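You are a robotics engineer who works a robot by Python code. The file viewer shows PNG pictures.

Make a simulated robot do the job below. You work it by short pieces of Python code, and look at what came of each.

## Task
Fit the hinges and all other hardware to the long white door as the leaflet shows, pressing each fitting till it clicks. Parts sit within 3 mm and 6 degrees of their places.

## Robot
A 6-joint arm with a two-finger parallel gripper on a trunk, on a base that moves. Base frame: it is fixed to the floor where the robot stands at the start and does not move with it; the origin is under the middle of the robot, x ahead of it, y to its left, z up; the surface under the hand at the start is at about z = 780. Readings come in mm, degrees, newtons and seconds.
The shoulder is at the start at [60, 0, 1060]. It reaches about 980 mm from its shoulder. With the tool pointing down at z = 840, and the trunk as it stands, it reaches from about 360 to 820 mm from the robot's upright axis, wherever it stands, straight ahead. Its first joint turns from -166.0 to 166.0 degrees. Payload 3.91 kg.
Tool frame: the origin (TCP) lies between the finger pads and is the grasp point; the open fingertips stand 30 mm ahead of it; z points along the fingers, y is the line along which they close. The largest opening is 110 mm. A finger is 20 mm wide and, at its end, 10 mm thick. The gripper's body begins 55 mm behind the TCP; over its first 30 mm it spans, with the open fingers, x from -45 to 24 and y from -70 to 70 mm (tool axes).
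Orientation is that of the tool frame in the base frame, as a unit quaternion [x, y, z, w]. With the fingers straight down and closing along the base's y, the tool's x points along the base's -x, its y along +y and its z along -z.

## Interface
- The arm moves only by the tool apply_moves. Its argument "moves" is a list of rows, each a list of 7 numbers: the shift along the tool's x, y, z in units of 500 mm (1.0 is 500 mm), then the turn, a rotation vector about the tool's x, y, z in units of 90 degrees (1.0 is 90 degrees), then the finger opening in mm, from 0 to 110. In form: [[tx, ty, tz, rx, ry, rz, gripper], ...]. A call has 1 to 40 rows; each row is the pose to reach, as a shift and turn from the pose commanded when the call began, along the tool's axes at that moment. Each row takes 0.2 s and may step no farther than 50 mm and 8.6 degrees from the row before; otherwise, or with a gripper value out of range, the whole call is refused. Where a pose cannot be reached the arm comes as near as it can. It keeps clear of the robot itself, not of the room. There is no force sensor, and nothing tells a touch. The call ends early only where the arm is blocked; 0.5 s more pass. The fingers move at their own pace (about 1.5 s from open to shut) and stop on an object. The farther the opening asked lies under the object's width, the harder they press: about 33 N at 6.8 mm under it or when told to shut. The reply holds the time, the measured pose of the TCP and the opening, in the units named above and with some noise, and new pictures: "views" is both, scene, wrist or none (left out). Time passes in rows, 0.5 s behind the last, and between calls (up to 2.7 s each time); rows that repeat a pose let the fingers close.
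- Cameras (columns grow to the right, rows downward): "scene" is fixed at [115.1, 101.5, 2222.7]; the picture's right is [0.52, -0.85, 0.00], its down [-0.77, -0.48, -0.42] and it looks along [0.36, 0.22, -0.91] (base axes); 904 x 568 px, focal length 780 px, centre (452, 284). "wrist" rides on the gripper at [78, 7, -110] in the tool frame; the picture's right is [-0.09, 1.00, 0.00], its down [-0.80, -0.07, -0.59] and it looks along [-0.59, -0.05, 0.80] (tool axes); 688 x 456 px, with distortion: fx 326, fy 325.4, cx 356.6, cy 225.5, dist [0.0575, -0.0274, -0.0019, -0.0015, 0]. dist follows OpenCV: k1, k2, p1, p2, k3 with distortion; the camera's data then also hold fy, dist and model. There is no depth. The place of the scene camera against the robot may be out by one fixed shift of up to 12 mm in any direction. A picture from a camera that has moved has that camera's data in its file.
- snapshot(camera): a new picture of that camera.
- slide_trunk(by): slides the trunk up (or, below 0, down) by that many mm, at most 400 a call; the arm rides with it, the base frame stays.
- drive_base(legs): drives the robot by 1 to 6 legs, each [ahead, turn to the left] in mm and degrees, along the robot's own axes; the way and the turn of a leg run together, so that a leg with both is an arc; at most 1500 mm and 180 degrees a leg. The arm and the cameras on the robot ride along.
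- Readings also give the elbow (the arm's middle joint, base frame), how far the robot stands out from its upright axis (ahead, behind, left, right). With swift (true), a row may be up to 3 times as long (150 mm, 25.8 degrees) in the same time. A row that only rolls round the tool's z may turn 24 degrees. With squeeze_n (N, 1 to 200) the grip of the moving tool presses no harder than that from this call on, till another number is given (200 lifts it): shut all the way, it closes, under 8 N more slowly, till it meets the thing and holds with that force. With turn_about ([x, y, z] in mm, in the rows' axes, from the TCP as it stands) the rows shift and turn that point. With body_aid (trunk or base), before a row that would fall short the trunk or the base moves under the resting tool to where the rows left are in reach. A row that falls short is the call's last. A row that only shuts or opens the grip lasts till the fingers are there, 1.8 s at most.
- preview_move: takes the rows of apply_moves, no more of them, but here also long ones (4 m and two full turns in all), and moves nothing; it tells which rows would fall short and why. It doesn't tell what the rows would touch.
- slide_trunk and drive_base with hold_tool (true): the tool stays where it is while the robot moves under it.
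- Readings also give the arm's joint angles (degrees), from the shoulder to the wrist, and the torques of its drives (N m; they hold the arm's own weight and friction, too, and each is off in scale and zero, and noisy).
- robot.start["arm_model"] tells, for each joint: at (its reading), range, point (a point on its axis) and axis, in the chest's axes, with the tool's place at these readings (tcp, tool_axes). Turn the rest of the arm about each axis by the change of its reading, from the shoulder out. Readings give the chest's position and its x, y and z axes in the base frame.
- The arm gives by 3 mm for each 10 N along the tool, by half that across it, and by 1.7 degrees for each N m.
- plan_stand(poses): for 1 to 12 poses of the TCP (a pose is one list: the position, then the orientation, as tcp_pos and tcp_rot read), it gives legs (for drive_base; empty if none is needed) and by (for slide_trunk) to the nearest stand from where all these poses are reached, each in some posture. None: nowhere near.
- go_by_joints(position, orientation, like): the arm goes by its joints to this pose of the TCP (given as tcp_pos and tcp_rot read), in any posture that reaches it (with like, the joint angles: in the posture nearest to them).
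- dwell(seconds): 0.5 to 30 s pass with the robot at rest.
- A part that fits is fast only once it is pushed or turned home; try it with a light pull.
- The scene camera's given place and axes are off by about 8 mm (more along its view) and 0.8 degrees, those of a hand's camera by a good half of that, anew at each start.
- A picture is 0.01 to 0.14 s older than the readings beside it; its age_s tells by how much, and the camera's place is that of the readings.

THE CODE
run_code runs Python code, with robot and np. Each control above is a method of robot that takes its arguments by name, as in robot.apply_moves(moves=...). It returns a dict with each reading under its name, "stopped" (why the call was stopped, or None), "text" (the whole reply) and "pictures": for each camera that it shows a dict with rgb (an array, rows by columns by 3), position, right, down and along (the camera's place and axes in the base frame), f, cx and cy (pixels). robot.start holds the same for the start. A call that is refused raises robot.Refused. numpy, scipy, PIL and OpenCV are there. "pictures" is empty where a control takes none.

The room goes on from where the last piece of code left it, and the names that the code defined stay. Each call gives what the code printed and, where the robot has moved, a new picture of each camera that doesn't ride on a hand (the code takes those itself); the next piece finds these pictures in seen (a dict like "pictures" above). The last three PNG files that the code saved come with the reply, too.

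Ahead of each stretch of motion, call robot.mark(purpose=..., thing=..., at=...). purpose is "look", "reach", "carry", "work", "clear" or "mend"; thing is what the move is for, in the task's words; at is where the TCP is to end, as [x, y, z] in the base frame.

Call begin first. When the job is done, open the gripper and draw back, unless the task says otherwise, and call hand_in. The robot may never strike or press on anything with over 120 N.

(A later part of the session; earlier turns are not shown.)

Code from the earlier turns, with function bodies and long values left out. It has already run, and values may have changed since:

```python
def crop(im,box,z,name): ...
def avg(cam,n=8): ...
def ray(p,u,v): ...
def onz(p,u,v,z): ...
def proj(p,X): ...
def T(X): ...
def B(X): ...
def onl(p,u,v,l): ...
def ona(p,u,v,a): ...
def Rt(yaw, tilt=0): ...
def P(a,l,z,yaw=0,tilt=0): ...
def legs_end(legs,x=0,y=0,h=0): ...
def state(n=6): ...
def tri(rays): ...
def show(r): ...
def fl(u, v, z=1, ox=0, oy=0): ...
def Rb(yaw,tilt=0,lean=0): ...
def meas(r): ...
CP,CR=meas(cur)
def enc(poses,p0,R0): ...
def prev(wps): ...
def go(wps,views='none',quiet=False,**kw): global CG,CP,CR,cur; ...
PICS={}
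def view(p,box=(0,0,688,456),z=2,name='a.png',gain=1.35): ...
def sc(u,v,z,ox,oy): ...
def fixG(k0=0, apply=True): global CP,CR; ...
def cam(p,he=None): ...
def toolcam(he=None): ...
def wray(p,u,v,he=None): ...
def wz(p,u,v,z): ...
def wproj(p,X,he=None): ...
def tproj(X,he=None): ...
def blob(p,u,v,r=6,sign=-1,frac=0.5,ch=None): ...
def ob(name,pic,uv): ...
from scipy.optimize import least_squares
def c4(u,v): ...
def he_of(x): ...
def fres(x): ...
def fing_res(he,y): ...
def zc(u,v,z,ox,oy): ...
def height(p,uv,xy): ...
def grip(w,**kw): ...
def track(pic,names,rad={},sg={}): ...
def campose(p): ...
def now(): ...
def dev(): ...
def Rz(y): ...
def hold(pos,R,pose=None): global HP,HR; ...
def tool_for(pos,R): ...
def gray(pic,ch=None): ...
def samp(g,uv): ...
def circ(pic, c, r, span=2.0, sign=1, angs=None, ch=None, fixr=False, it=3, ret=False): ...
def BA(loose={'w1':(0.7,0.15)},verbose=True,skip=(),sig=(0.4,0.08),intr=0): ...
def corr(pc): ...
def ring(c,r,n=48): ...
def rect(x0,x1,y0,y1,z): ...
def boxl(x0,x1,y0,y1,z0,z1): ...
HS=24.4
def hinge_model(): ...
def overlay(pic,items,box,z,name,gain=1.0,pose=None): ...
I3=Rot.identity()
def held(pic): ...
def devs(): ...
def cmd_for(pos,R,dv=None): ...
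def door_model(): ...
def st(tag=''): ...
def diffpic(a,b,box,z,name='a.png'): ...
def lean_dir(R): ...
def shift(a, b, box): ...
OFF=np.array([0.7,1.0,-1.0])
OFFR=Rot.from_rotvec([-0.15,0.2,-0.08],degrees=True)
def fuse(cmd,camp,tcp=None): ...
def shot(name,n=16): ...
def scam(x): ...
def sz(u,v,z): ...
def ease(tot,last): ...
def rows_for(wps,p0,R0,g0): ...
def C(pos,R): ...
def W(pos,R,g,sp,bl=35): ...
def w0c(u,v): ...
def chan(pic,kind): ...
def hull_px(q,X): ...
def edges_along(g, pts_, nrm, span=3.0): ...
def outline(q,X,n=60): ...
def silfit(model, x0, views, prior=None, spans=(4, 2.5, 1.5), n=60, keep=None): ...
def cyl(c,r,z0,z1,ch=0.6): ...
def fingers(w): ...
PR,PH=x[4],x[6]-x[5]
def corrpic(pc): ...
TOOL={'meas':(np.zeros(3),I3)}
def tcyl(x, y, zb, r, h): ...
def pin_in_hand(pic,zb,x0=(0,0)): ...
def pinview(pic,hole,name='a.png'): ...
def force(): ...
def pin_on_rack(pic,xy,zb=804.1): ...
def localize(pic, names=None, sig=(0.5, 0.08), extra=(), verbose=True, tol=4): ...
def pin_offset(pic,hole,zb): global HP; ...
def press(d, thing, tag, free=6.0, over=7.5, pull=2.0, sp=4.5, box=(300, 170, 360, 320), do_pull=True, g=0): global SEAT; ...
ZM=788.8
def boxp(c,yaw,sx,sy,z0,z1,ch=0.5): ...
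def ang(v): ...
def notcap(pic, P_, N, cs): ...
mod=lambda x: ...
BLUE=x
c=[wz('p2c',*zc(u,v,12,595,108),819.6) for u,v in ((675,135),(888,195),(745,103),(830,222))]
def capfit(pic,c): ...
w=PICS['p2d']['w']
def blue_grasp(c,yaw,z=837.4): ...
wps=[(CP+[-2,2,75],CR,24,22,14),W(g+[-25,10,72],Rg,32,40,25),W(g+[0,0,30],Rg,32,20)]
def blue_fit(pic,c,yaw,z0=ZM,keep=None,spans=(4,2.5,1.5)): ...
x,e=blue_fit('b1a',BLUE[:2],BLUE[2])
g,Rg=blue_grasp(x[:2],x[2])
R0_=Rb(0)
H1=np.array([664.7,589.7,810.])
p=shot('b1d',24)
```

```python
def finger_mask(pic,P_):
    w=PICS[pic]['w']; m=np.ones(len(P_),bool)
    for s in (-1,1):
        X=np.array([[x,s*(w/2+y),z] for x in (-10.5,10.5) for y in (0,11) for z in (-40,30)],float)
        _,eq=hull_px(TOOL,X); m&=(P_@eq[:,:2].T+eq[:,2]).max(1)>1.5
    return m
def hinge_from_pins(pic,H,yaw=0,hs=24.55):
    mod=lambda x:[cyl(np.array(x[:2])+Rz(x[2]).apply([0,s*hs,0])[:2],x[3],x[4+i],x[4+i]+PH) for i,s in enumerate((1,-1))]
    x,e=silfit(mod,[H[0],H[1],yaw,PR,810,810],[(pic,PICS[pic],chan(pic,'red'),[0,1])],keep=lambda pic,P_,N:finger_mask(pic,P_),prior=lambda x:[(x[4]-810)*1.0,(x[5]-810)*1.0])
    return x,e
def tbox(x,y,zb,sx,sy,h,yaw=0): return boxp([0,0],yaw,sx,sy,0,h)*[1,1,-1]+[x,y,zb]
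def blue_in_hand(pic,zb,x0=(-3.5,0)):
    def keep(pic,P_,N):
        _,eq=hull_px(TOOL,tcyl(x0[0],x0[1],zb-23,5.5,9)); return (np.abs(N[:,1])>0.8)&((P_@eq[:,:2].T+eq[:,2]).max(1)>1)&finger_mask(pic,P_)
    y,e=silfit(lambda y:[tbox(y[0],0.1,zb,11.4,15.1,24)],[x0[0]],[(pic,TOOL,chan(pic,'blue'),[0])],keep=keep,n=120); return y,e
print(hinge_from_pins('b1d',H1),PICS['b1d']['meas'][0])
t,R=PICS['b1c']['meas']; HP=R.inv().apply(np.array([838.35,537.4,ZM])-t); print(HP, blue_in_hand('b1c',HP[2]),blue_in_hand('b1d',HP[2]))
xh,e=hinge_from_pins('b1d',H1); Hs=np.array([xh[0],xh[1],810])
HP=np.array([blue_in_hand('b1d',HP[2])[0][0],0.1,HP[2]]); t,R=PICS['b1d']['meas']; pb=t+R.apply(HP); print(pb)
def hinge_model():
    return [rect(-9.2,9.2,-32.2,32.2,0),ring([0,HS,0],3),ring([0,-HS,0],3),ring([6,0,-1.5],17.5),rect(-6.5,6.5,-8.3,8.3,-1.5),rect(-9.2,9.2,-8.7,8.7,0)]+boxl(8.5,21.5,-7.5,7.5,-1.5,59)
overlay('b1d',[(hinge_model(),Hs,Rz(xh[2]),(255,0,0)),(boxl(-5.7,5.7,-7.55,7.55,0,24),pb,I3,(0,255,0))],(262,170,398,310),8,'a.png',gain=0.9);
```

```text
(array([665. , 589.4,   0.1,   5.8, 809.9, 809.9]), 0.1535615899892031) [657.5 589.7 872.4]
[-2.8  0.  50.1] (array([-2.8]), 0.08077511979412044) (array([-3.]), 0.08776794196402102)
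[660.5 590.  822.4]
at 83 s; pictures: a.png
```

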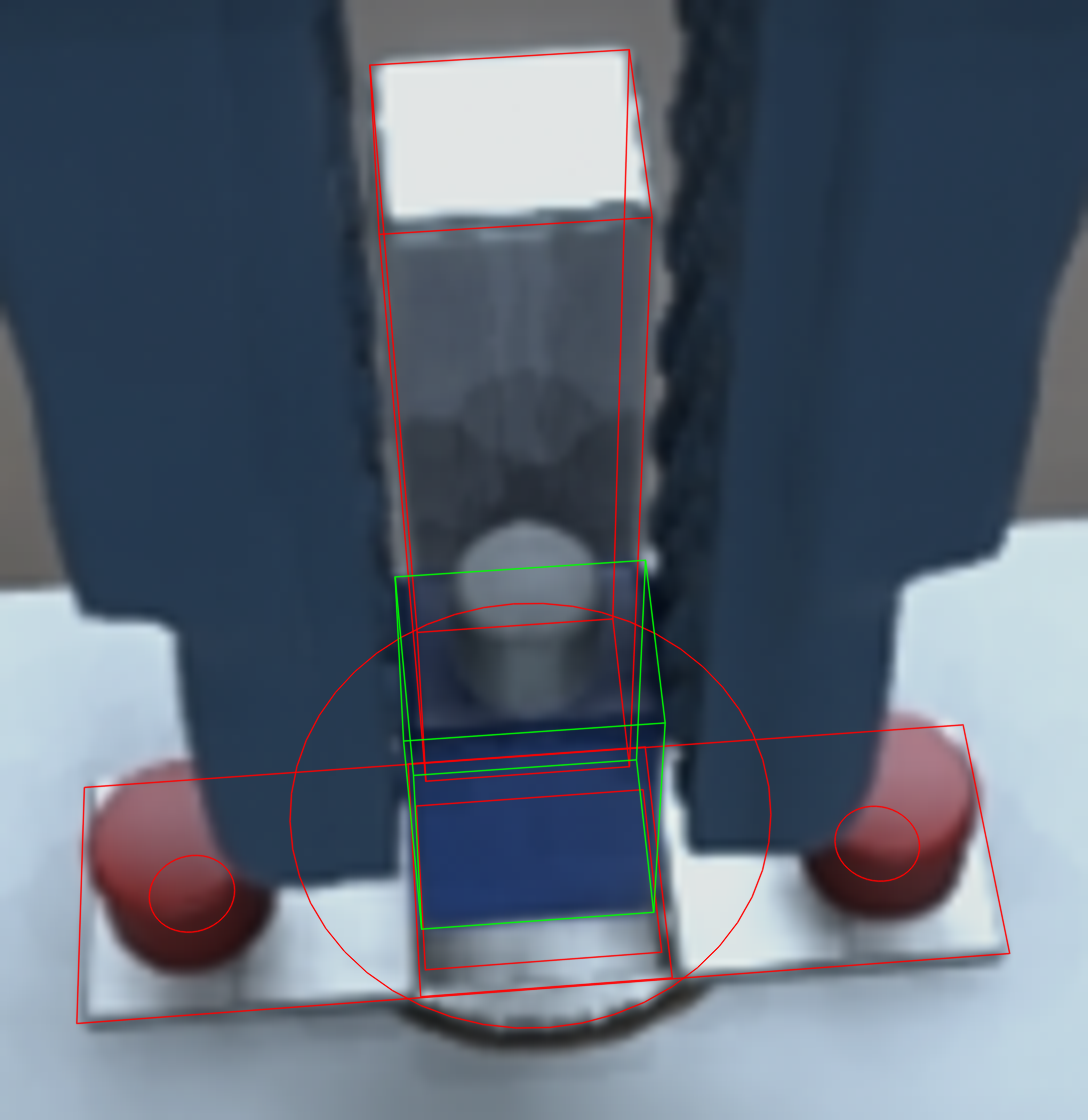

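```python
d=np.array([Hs[0]-0.2,Hs[1],800.])-pb; print(d)
press(d,'blue damper','b1',free=10,box=(290,200,370,310))
print(shift('b1_press','b1_pull',(255,270,290,300)),shift('b1_press','b1_pull',(365,265,400,295)))
```

```text
[  4.4  -0.6 -22.4]
press: give 7.2 of 7.5 torque [9.5 4.1] w 14.6 lat [-1.1 -0.3]
pull: give -1.4 of -2.0 torque [-4.  -2.1] t 85.9
[0.  0.1] [0.  0.1]
at 86 s; pictures: scene, a.png
```

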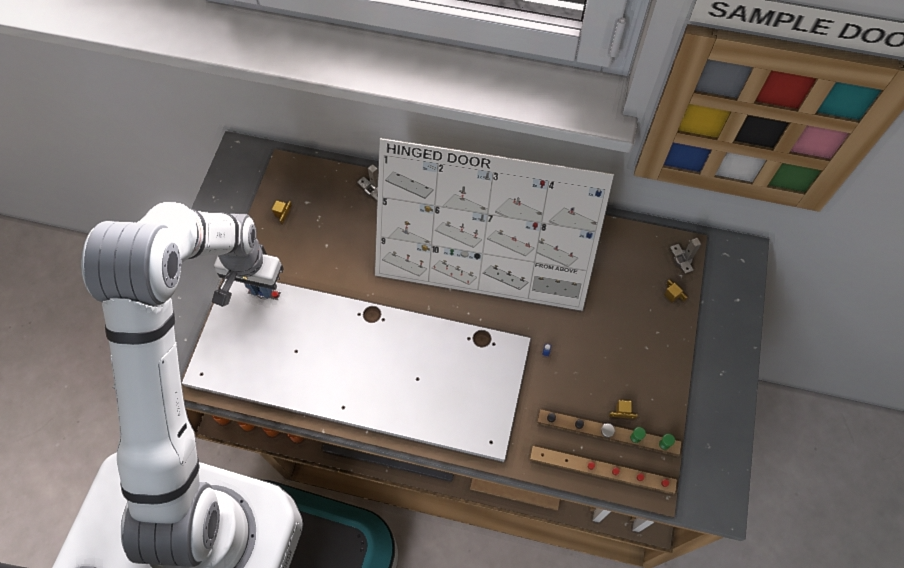

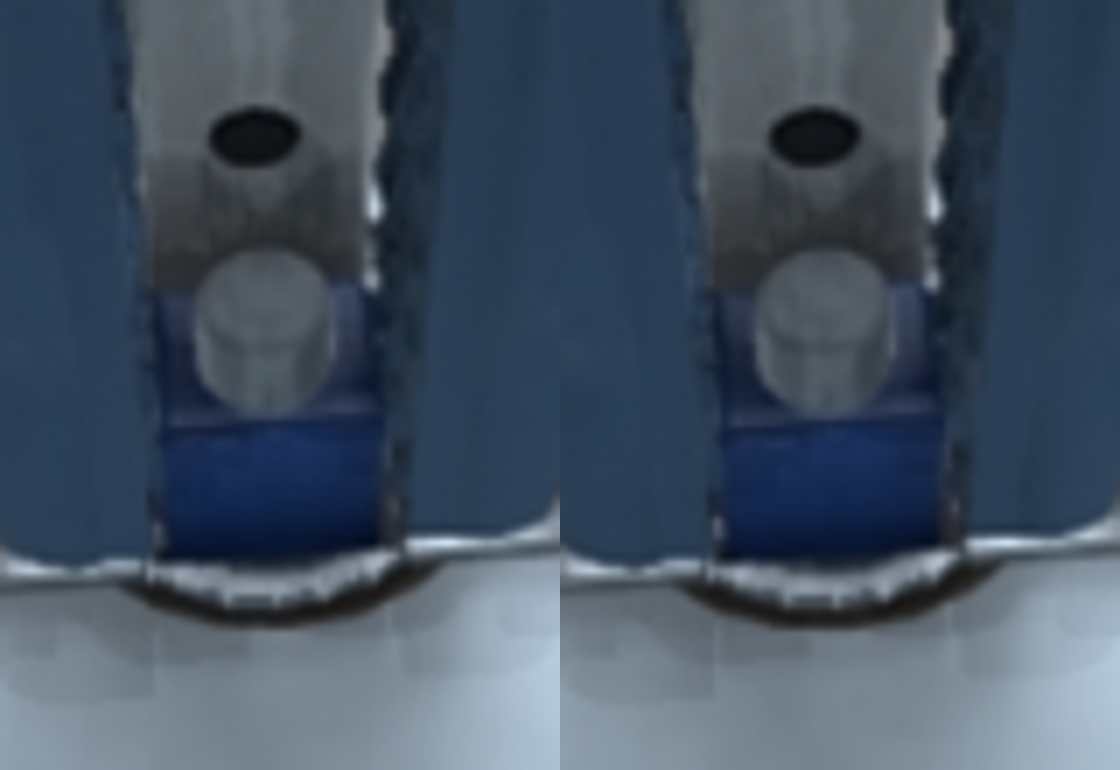

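```python
view('cA13',(535,220,630,285),12,'a.png',1.3); view('cA10',(570,215,688,295),10,'b.png',1.3); view('cA1',(535,285,640,360),11,'c.png',1.3)
```

```text
at 86 s; pictures: a.png, b.png, c.png
```

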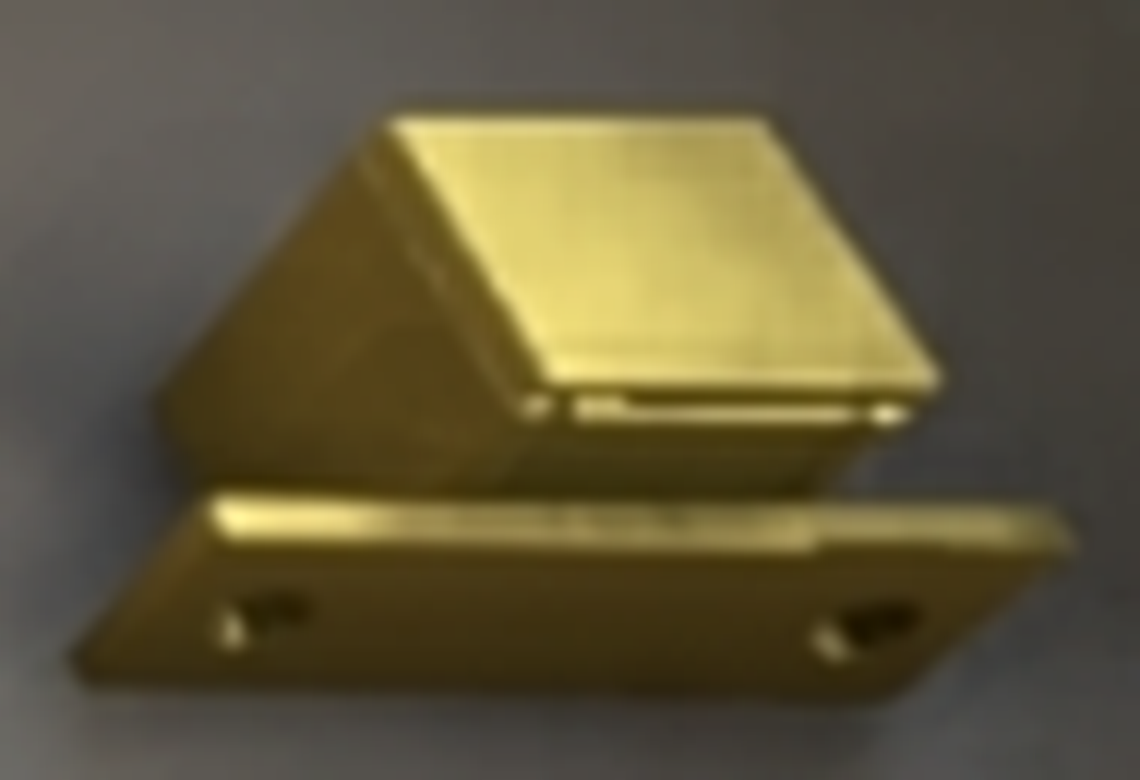

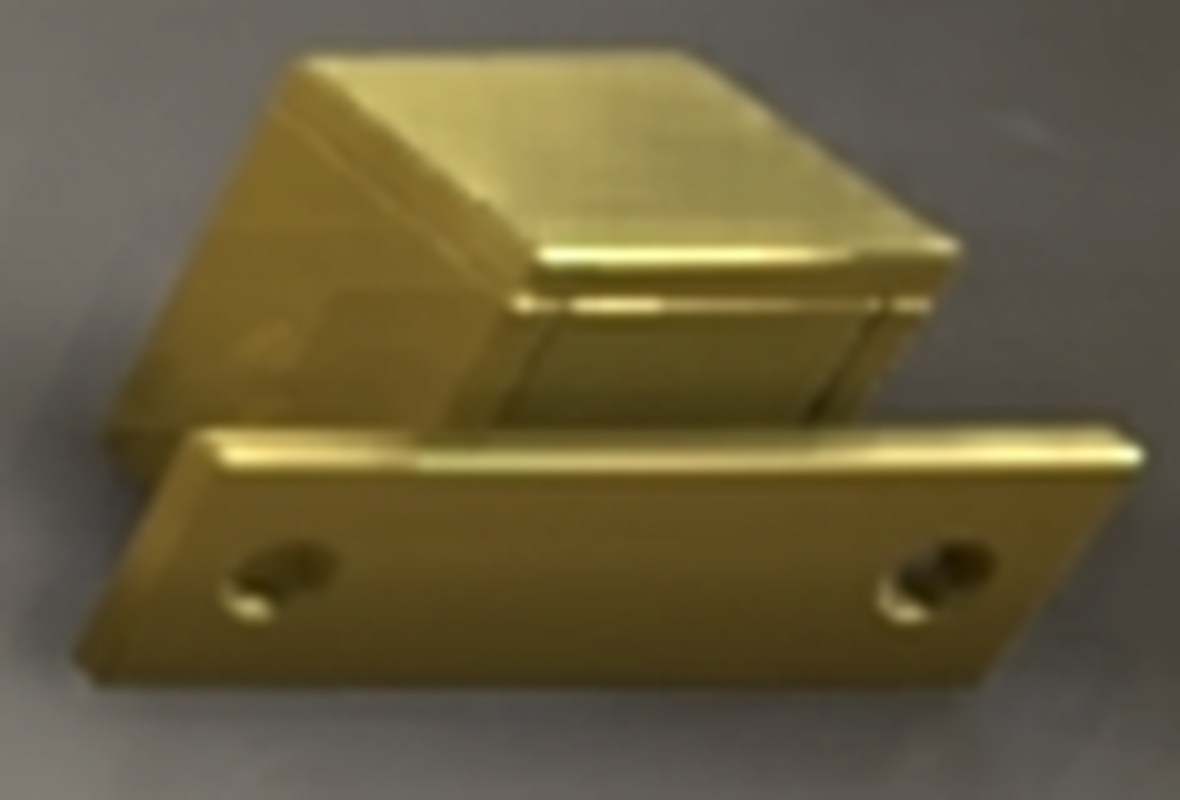

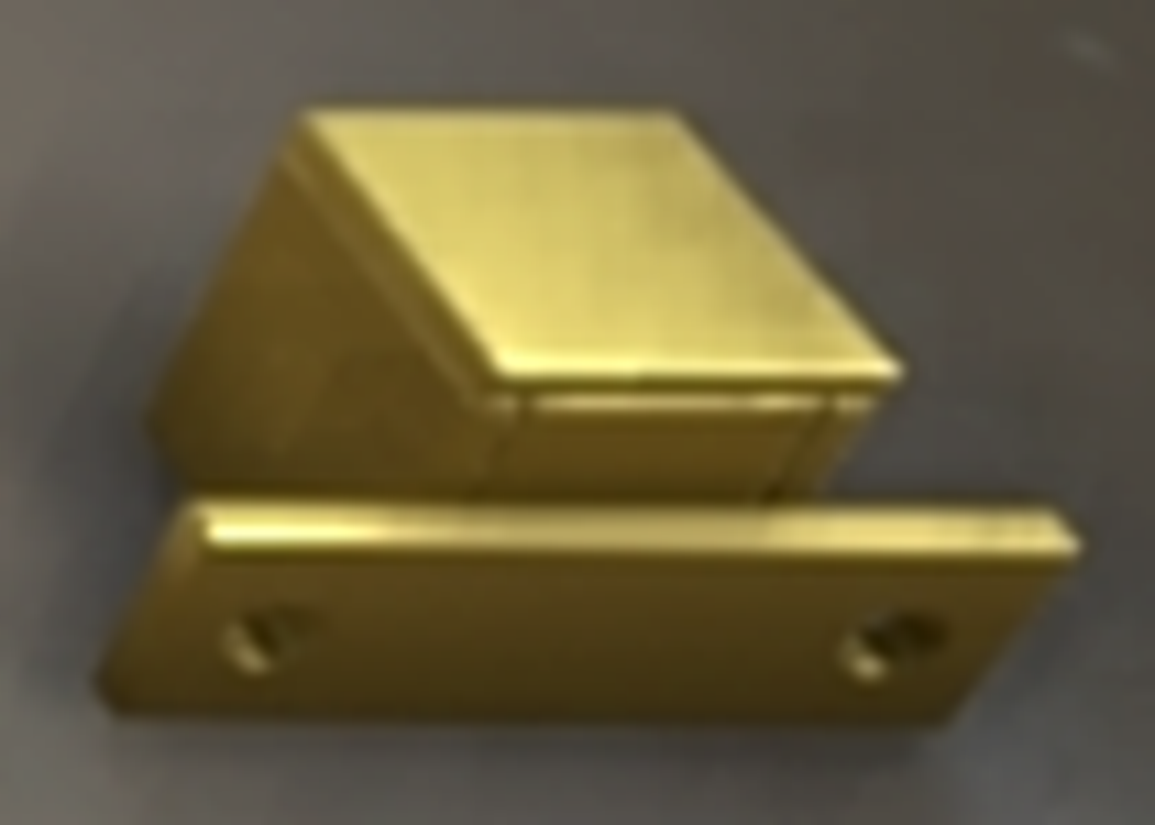

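```python
G={'t1':((385,115),(298,55),(300,108)),'t2':((768,118),(690,50),(680,110)),'t3':((945,385),(962,248),(905,375)),'t4':((548,388),(538,262),(500,380)),
   'b1':((155,405),(100,435),(145,425)),'p1':((225,540),(220,465),(208,543)),'p2':((1078,550),(1145,460),(1083,550)),'p3':((895,703),(980,685),(945,725)),'p4':((85,688),(95,687),(112,717)),'p5':((205,495),(200,430),(188,502))}
GP={}
for k,(a_,b_,c_) in G.items():
    X,e=tri([wray('cA13_',*zc(*a_,12,535,220)),wray('cA10_',*zc(*b_,10,570,215)),wray('cA1_',*zc(*c_,11,535,285))]); GP[k]=X; print(k,X,e)
print(ang(GP['p2']-GP['p1']),ang(GP['p3']-GP['p4']),np.linalg.norm(GP['t2']-GP['t1']),np.linalg.norm(GP['t4']-GP['t1']),np.linalg.norm(GP['p2']-GP['p1']))
```

```text
t1 [844.5 633.3 819.1] [0.08, 0.15, 0.13]
t2 [866.9 631.1 819.2] [0.09, 0.1, 0.08]
t3 [863.4 609.9 820. ] [0.18, 0.27, 0.33]
t4 [841.7 611.9 819.3] [0.26, 0.15, 0.28]
b1 [843.5 632.  790.6] [0.21, 0.08, 0.21]
p1 [828.4 610.9 806.9] [0.25, 0.03, 0.22]
p2 [877.3 606.1 807.3] [0.1, 0.02, 0.1]
p3 [877.1 606.2 790.3] [0.07, 0.1, 0.12]
p4 [829.  611.7 789. ] [0.22, 0.02, 0.22]
p5 [829.1 613.9 807. ] [0.27, 0.26, 0.28]
-5.596337805851755 -6.501568339517103 22.489714379640624 21.507077604353455 49.07694638562317
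at 86 s; pictures: none, as the robot has not moved
```

```python
robot.mark(purpose='clear',thing='blue damper',at=list(B(CP+[-5,0,60])))
grip(26,quiet=True)
gc=np.array([854.1,621.5]); gy=-96.0
def gold_grasp(c,yaw): return np.array([c[0],c[1],839.0])-Rz(yaw).apply([1.0,0,0]),Rb(yaw)
g,Rg=gold_grasp(gc,gy)
robot.mark(purpose='reach',thing='gold mounting plate',at=list(B(g)))
wps=[(CP+[-6,0,68],CR,26,22,12),W(g+[-20,-3,70],Rg,42,40,25),W(g+[0,0,28],Rg,42,20)]
prev(wps); go(wps)
p=shot('g1a',24); localize('g1a',['sp1','sp2','sp3','sp4','sp5','sp6','sp15','sp8','sp13']); view(p,gain=1.0)
```

```text
19 every row is in reach
cmd [853.5 621.5 868. ] dev [1.46, 1.85, 0.3] rot [0.04, 0.32, 0.22] w 41.9 j [-12.8, 54.5, 0.0, 71.9, 0.2, 53.7, 105.9] t 90.6
g1a loc [0.13, 0.11, -0.13, 0.05, -0.01, -0.01] ['sp4', 'sp5', 'sp6', 'sp15', 'sp13'] res [0.1, 0.2, 0.2, 0.2, 0.1] tcp [854.61, 623.19, 867.14]
at 91 s; pictures: scene, a.png
```

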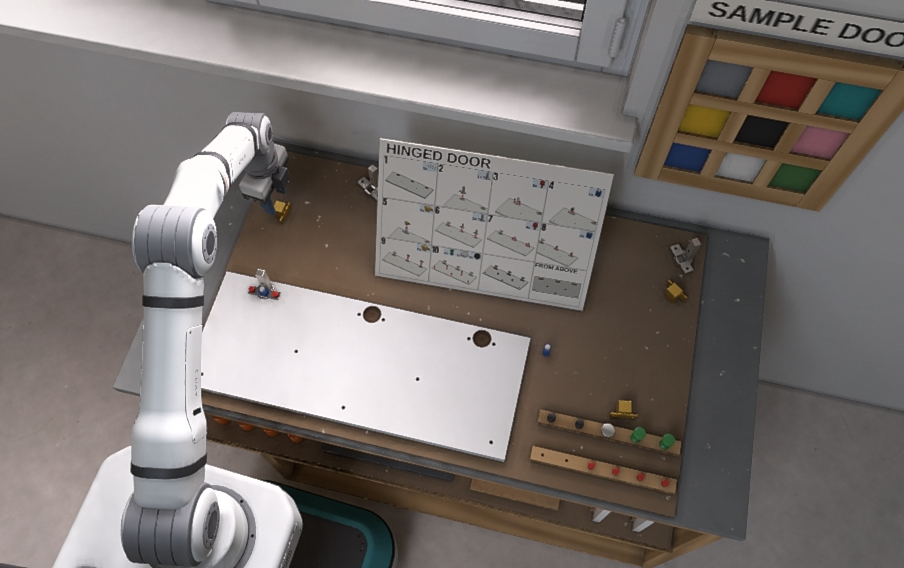

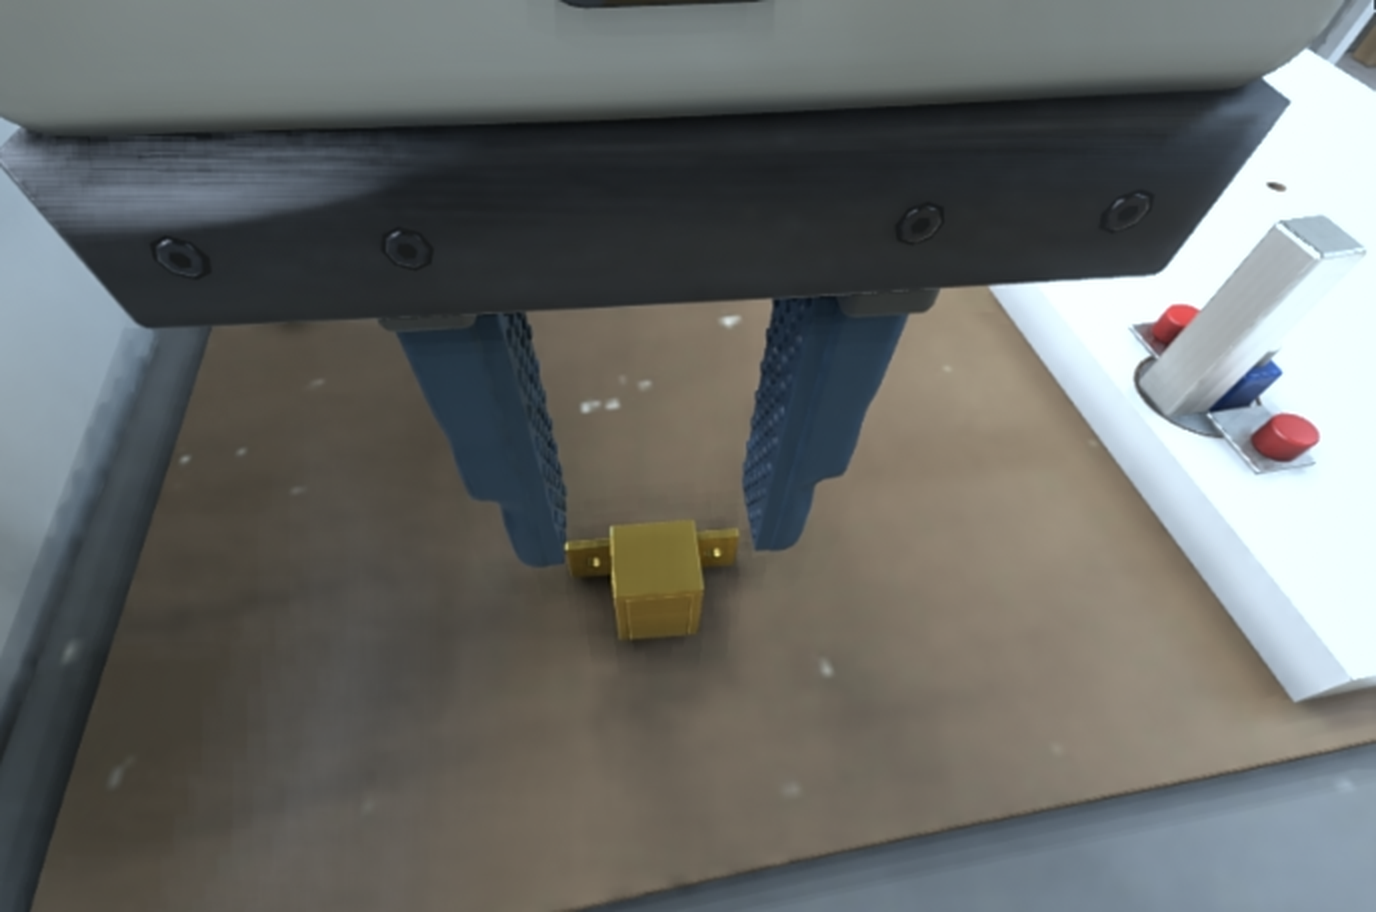

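```python
def silfit2(model,x0,views,prior=None,spans=(3,2,1.5),n=70,keep=None):
    # union of convex bodies: outline points inside another body are left out
    x=np.array(x0,float)
    for sp in spans:
        data=[]; bodies=model(x)
        for pic,q,g in views:
            eqs=[hull_px(q,b)[1] for b in bodies]
            for i,b in enumerate(bodies):
                Pp,N=outline(q,b,n); m=(Pp[:,0]>4)&(Pp[:,0]<683)&(Pp[:,1]<451)
                for j,eq in enumerate(eqs):
                    if j!=i: m&=(Pp@eq[:,:2].T+eq[:,2]).max(1)>1.5
                if keep: m&=keep(pic,Pp,N)
                if m.sum()<2: continue
                E,w=edges_along(g,Pp[m],N[m],sp); data.append((q,i,E,np.sqrt(np.clip(w/np.median(w),0,1))))
        def res(y):
            bodies=model(y); out=[]
            for q,i,E,w in data:
                _,eq=hull_px(q,bodies[i]); out.append(w*(E@eq[:,:2].T+eq[:,2]).max(1))
            if prior is not None: out.append(np.atleast_1d(prior(y)))
            return np.concatenate(out)
        s=least_squares(res,x,loss='soft_l1',f_scale=0.3); x=s.x
    return x,float(np.median(np.abs(s.fun)))
def gold_bodies(c,yaw,z0,dm):
    sx,sy,h,px,pw,ph=dm
    return [boxp(c,yaw,sx,sy,z0,z0+h,0.4),boxp(np.array(c[:2])+Rz(yaw).apply([px,0,0])[:2],yaw,3.0,pw,z0,z0+ph,0.4)]
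x,e=silfit2(lambda x:gold_bodies(x[:2],x[2],ZM,x[3:]),[*gc,gy,21,22.3,30.5,11.5,49,18],[(k,PICS[k],chan(k,'gold')) for k in ('g1a','cA13_','cA10_','cA1_','p1d_')],keep=lambda pic,P_,N:finger_mask(pic,P_))
print(np.round(x,2).tolist(),e); GD=x[3:]; G1=x[:3]
def gold_lines(): return boxl(-GD[0]/2,GD[0]/2,-GD[1]/2,GD[1]/2,0,GD[2])+boxl(GD[3]-1.5,GD[3]+1.5,-GD[4]/2,GD[4]/2,0,GD[5])
overlay('g1a',[(gold_lines(),np.array([x[0],x[1],ZM]),Rz(x[2]),(255,0,0))],(275,250,380,330),11,'a.png',gain=1.3);
overlay('cA10_',[(gold_lines(),np.array([x[0],x[1],ZM]),Rz(x[2]),(255,0,0))],(570,215,688,295),10,'b.png',gain=1.3);
```

```text
[855.21, 622.77, -95.51, 20.46, 22.25, 30.72, 11.99, 49.41, 14.75] 0.24386448795568422
at 91 s; pictures: a.png, b.png
```

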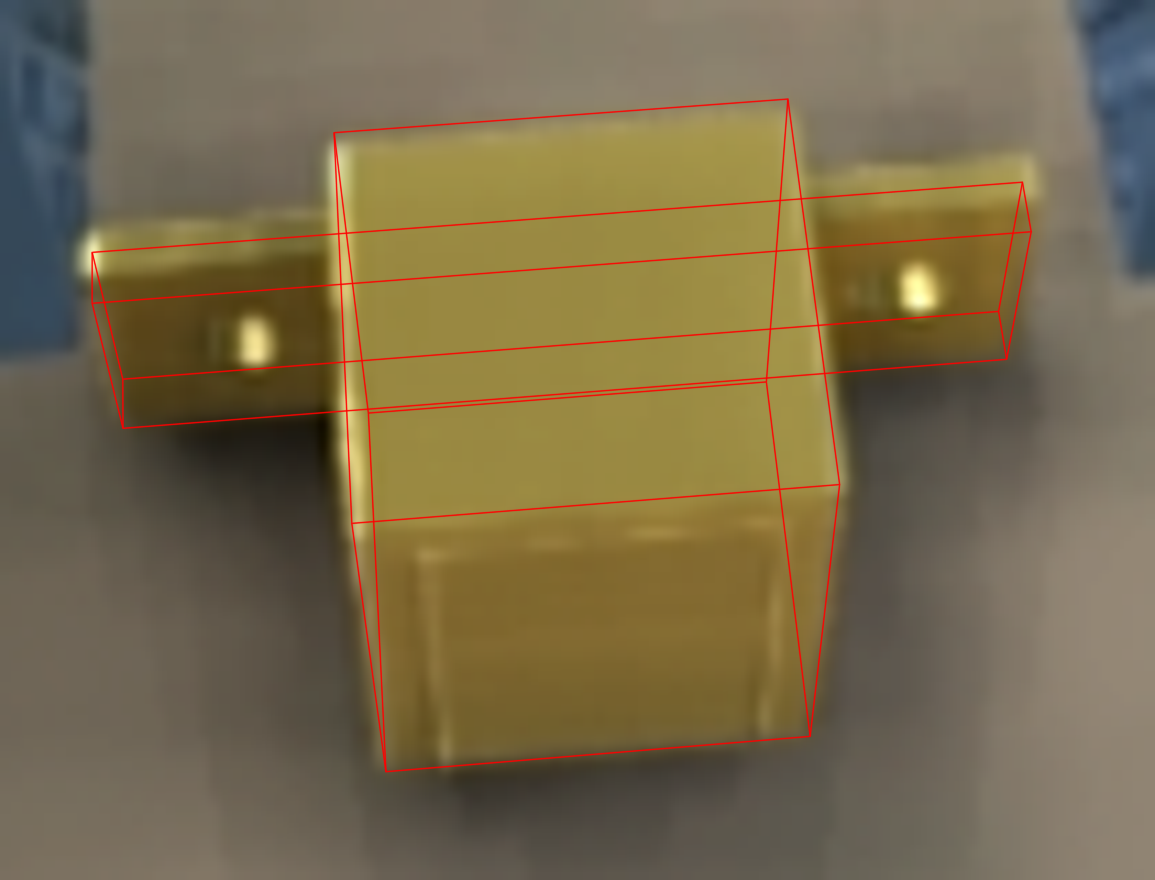

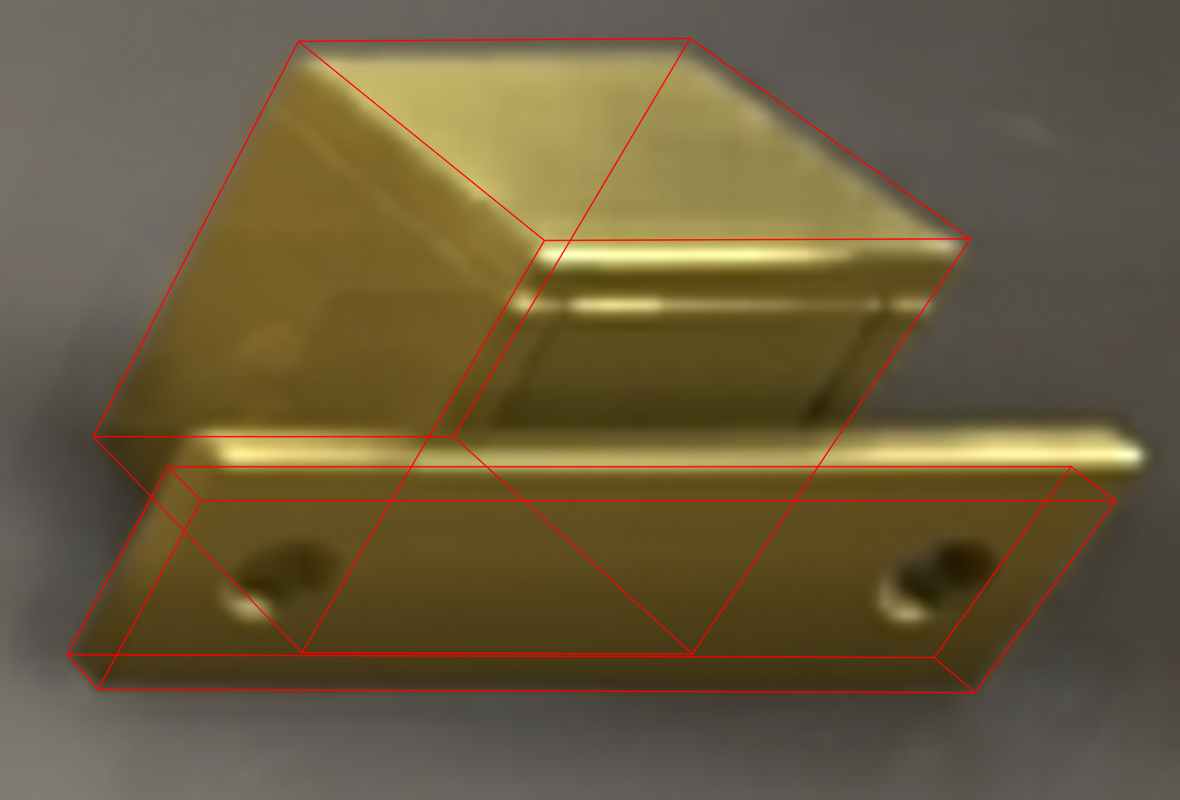

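```python
GD=np.array([20.3,22.2,30.4,11.8,49.4,18.0])
g,Rg=gold_grasp(G1[:2],G1[2]); g[2]=839.3
go([(CP+g-PICS['g1a']['meas'][0],OFFR.inv()*Rg,32,10)],quiet=True)
grip(0); p=shot('g1c',16); localize('g1c',['sp1','sp2','sp3','sp4','sp5','sp6','sp15','sp8','sp13'])
view(p,(270,200,390,330),7,'b.png',1.3)
PO=np.array([665+15.0,589.4,869.])
robot.mark(purpose='carry',thing='gold mounting plate',at=list(B(PO+[-1,0,23])))
go([(CP+[0,0,35],CR,0,18,16),W(PO+[50,8,84],Rb(-25),0,40,25),W(PO+[-1,0,65],R0_,0,16)])
p=shot('g1d',24); view(p,(230,150,430,400),5,gain=1.1)
```

```text
cmd [854.2 622.1 840.2] dev [-0.09, 1.24, -2.56] rot [0.04, 0.33, 0.15] w 21.8 j [-12.8, 57.0, 0.0, 71.8, 0.2, 51.3, 105.4] t 92.9
g1c loc [0.13, -0.37, -0.34, 0.06, 0.03, 0.03] ['sp3', 'sp4', 'sp5', 'sp6', 'sp13'] res [0.5, 0.2, 0.2, 0.3, 0.4] tcp [854.65, 623.02, 838.39]
cmd [678.3 588.4 935. ] dev [0.7, 0.49, -0.3] rot [-0.17, 0.09, 0.02] w 21.8 j [-12.6, 27.7, 0.0, 111.8, 0.0, 40.3, 9.9] t 96.5
at 97 s; pictures: scene, b.png, a.png
```

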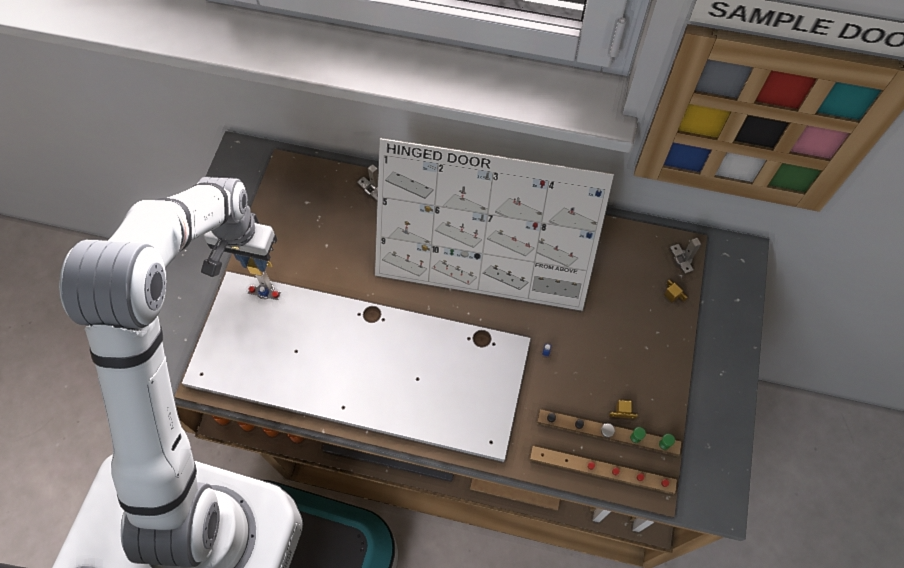

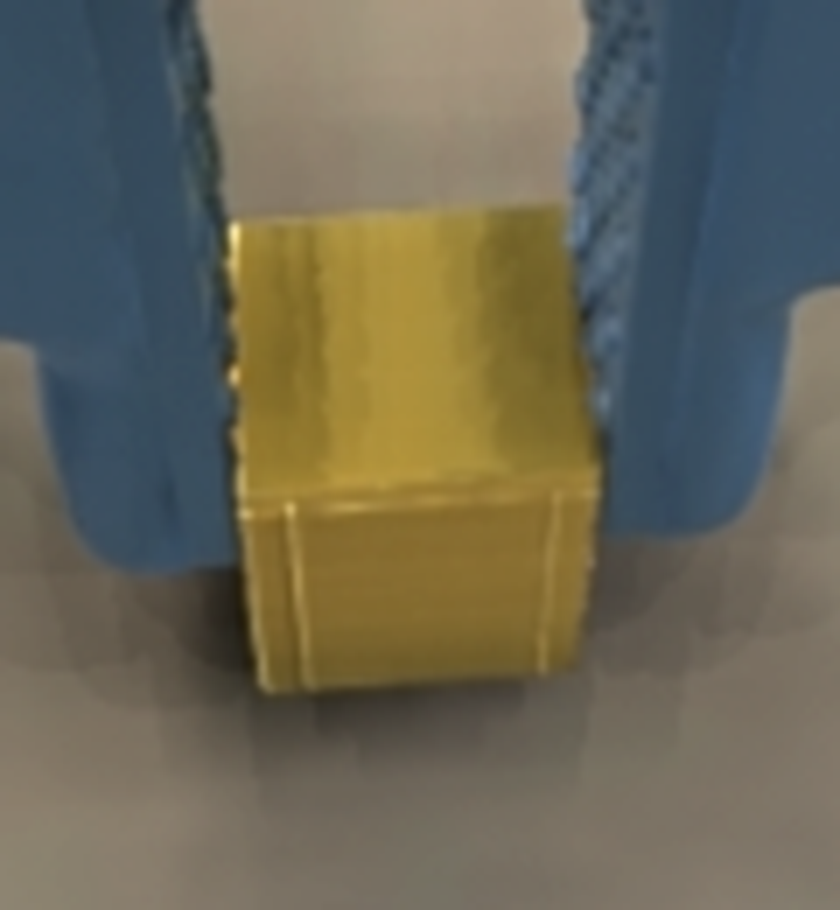

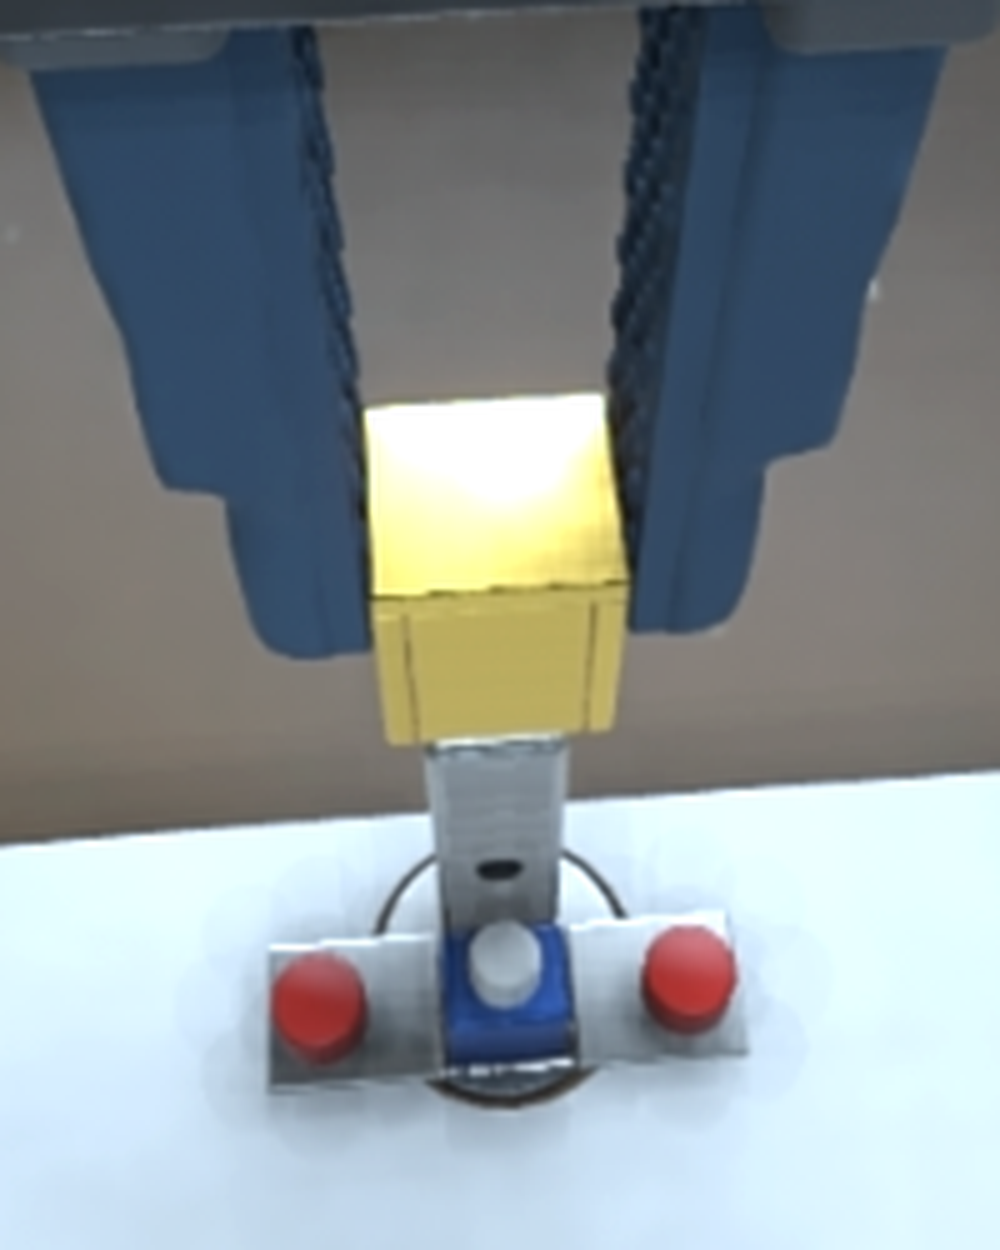

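```python
def gold_in_hand(pic,zb,x0=-1):
    keep=lambda pic,P_,N:(np.abs(N[:,1])>0.8)&finger_mask(pic,P_)
    g=chan(pic,'gold')
    y,e=silfit(lambda y:[tbox(y[0],0.1,zb,GD[0],GD[1],GD[2])],[x0],[(pic,TOOL,g,[0])],keep=keep,n=120); return y[0],e
t,R=PICS['g1c']['meas']; HP=R.inv().apply(np.array([*G1[:2],ZM])-t); print(HP,gold_in_hand('g1c',HP[2]),gold_in_hand('g1d',HP[2]))
def gold_offset(pic,H,name='a.png'):
    xh,e=hinge_from_pins(pic,H); Hs=np.array([xh[0],xh[1],810]); t,R=PICS[pic]['meas']; pb=t+R.apply(HP)
    po=Hs+Rz(xh[2]).apply([15,0,59]); print('hinge',np.round(xh,2).tolist(),round(e,2),'post',po,'gold',pb,'tcp',t)
    overlay(pic,[(hinge_model(),Hs,Rz(xh[2]),(255,0,0)),(boxl(-5.7,5.7,-7.55,7.55,-10,14),Hs,Rz(xh[2]),(255,255,0)),(gold_lines()[:6],pb,R*Rb(0).inv(),(0,255,0))],(275,220,390,380),8,name,gain=0.9)
    return po-pb
HP[1]=0.1
d=gold_offset('g1d',H1); print(d)
```

```text
[-0.3  0.7 49.6] (np.float64(0.04623114322905049), 0.13354821436061193) (np.float64(-0.5170137114555476), 0.18922074484416385)
hinge [664.33, 589.57, 0.04, 5.71, 810.34, 810.09] 0.14 post [679.3 589.6 869. ] gold [679.1 589.5 884.5] tcp [678.7 589.3 934.1]
[  0.2   0.1 -15.5]
at 97 s; pictures: a.png
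```

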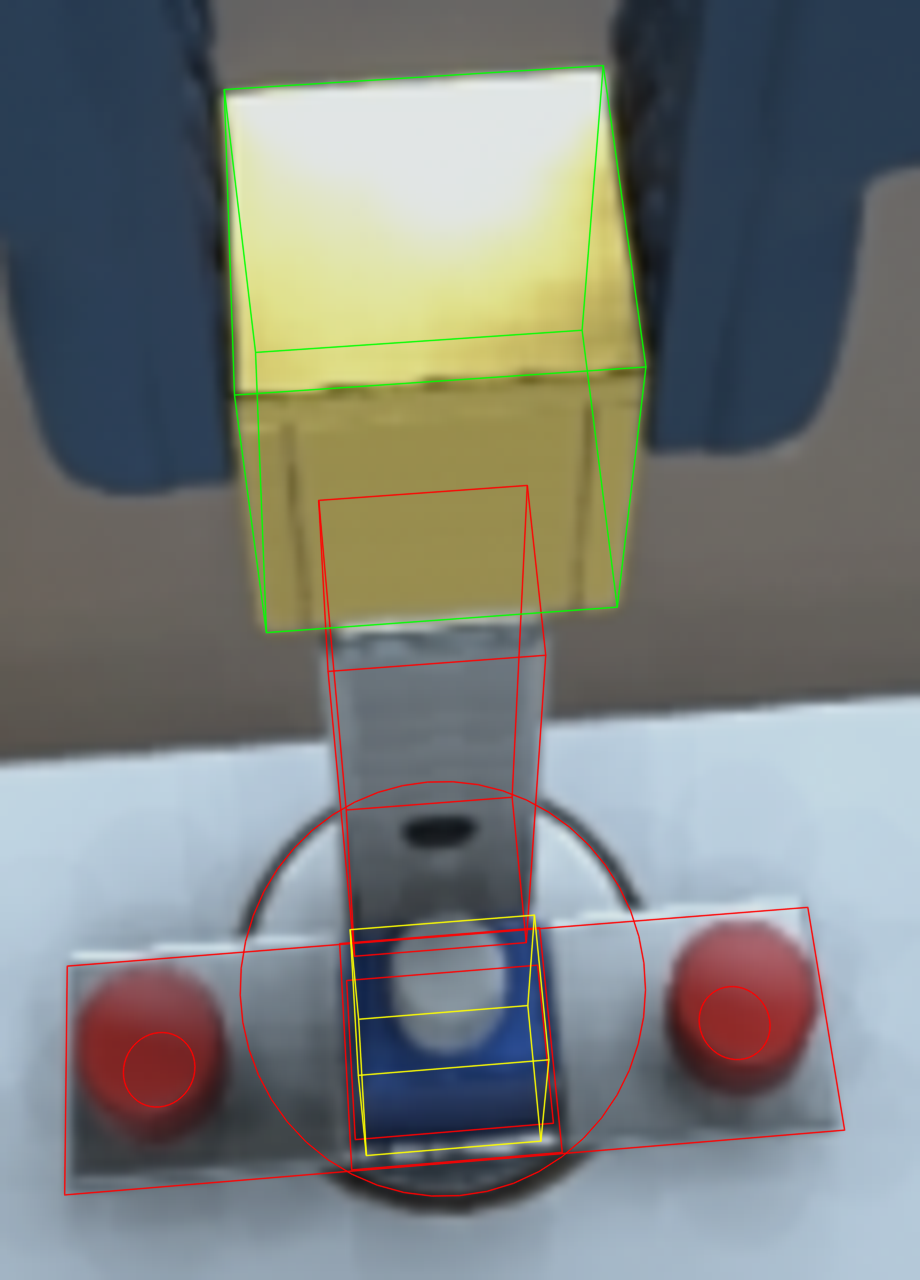

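```python
def give(p): return (p['camp'][0]+p['tcp'])/2-p['cmd'][0]-OFF
tq0=force(); b=CP+[0.8,0.1,0]
robot.mark(purpose='work',thing='gold mounting plate',at=list(B(b+OFF+[0,0,-42.5])))
go([(b+[0,0,-8],CR,0,6,1),(b+[0,0,-23],CR,0,5)],quiet=True)
p=shot('g1e',12); print(give(p),force()-tq0); view(p,(260,210,400,380),6,gain=1.0)
```

```text
[-0.8  0.6  0.6] [0.6 0. ]
at 98 s; pictures: scene, a.png
```

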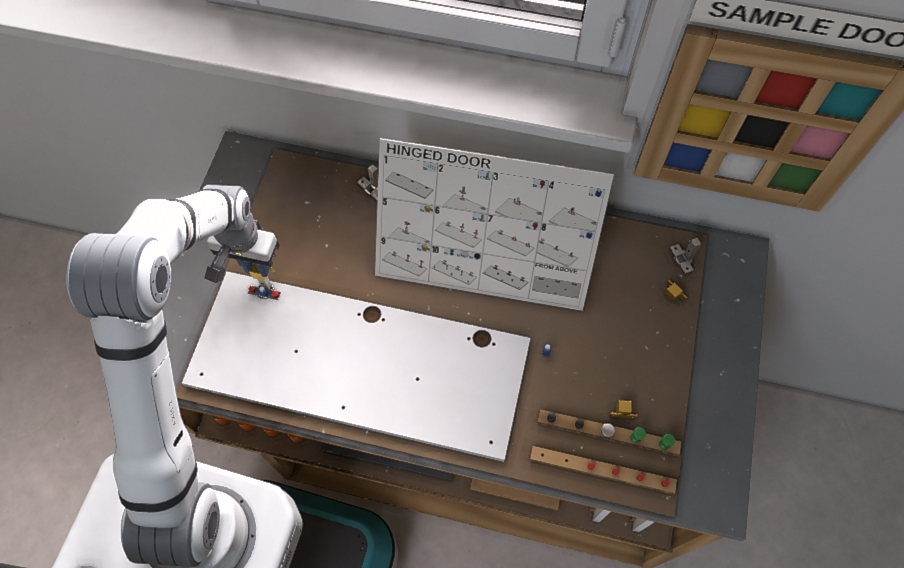

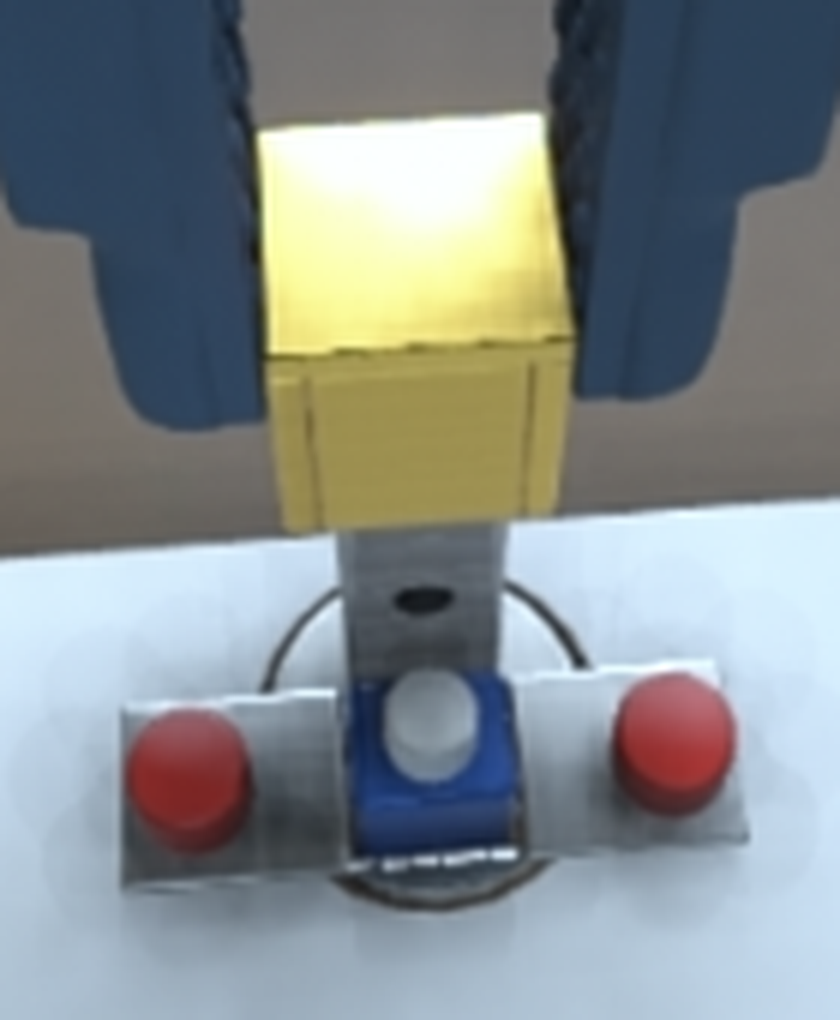

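```python
press(np.array([0,0,-19.5]),'gold mounting plate','g1',free=4,sp=6,box=(270,215,390,345))
print(shift('g1_press','g1_pull',(265,305,300,340)),shift('g1_press','g1_pull',(365,300,400,335)))
print([PICS[k]['camp'][0][2]-HP[2] for k in ('g1_press','g1_pull')],[PICS[k]['tcp'][2]-HP[2] for k in ('g1_press','g1_pull')])
```

```text
press: give 7.4 of 7.5 torque [8.1 5.3] w 21.8 lat [-0.3 -0.5]
pull: give -1.9 of -2.0 torque [-1.6 -0.1] t 100.9
[ 0. -0.] [-0. -0.]
[np.float64(841.5829082238082), np.float64(841.7664195468521)] [np.float64(842.1098820442605), np.float64(842.3098820442605)]
at 101 s; pictures: scene, a.png
```

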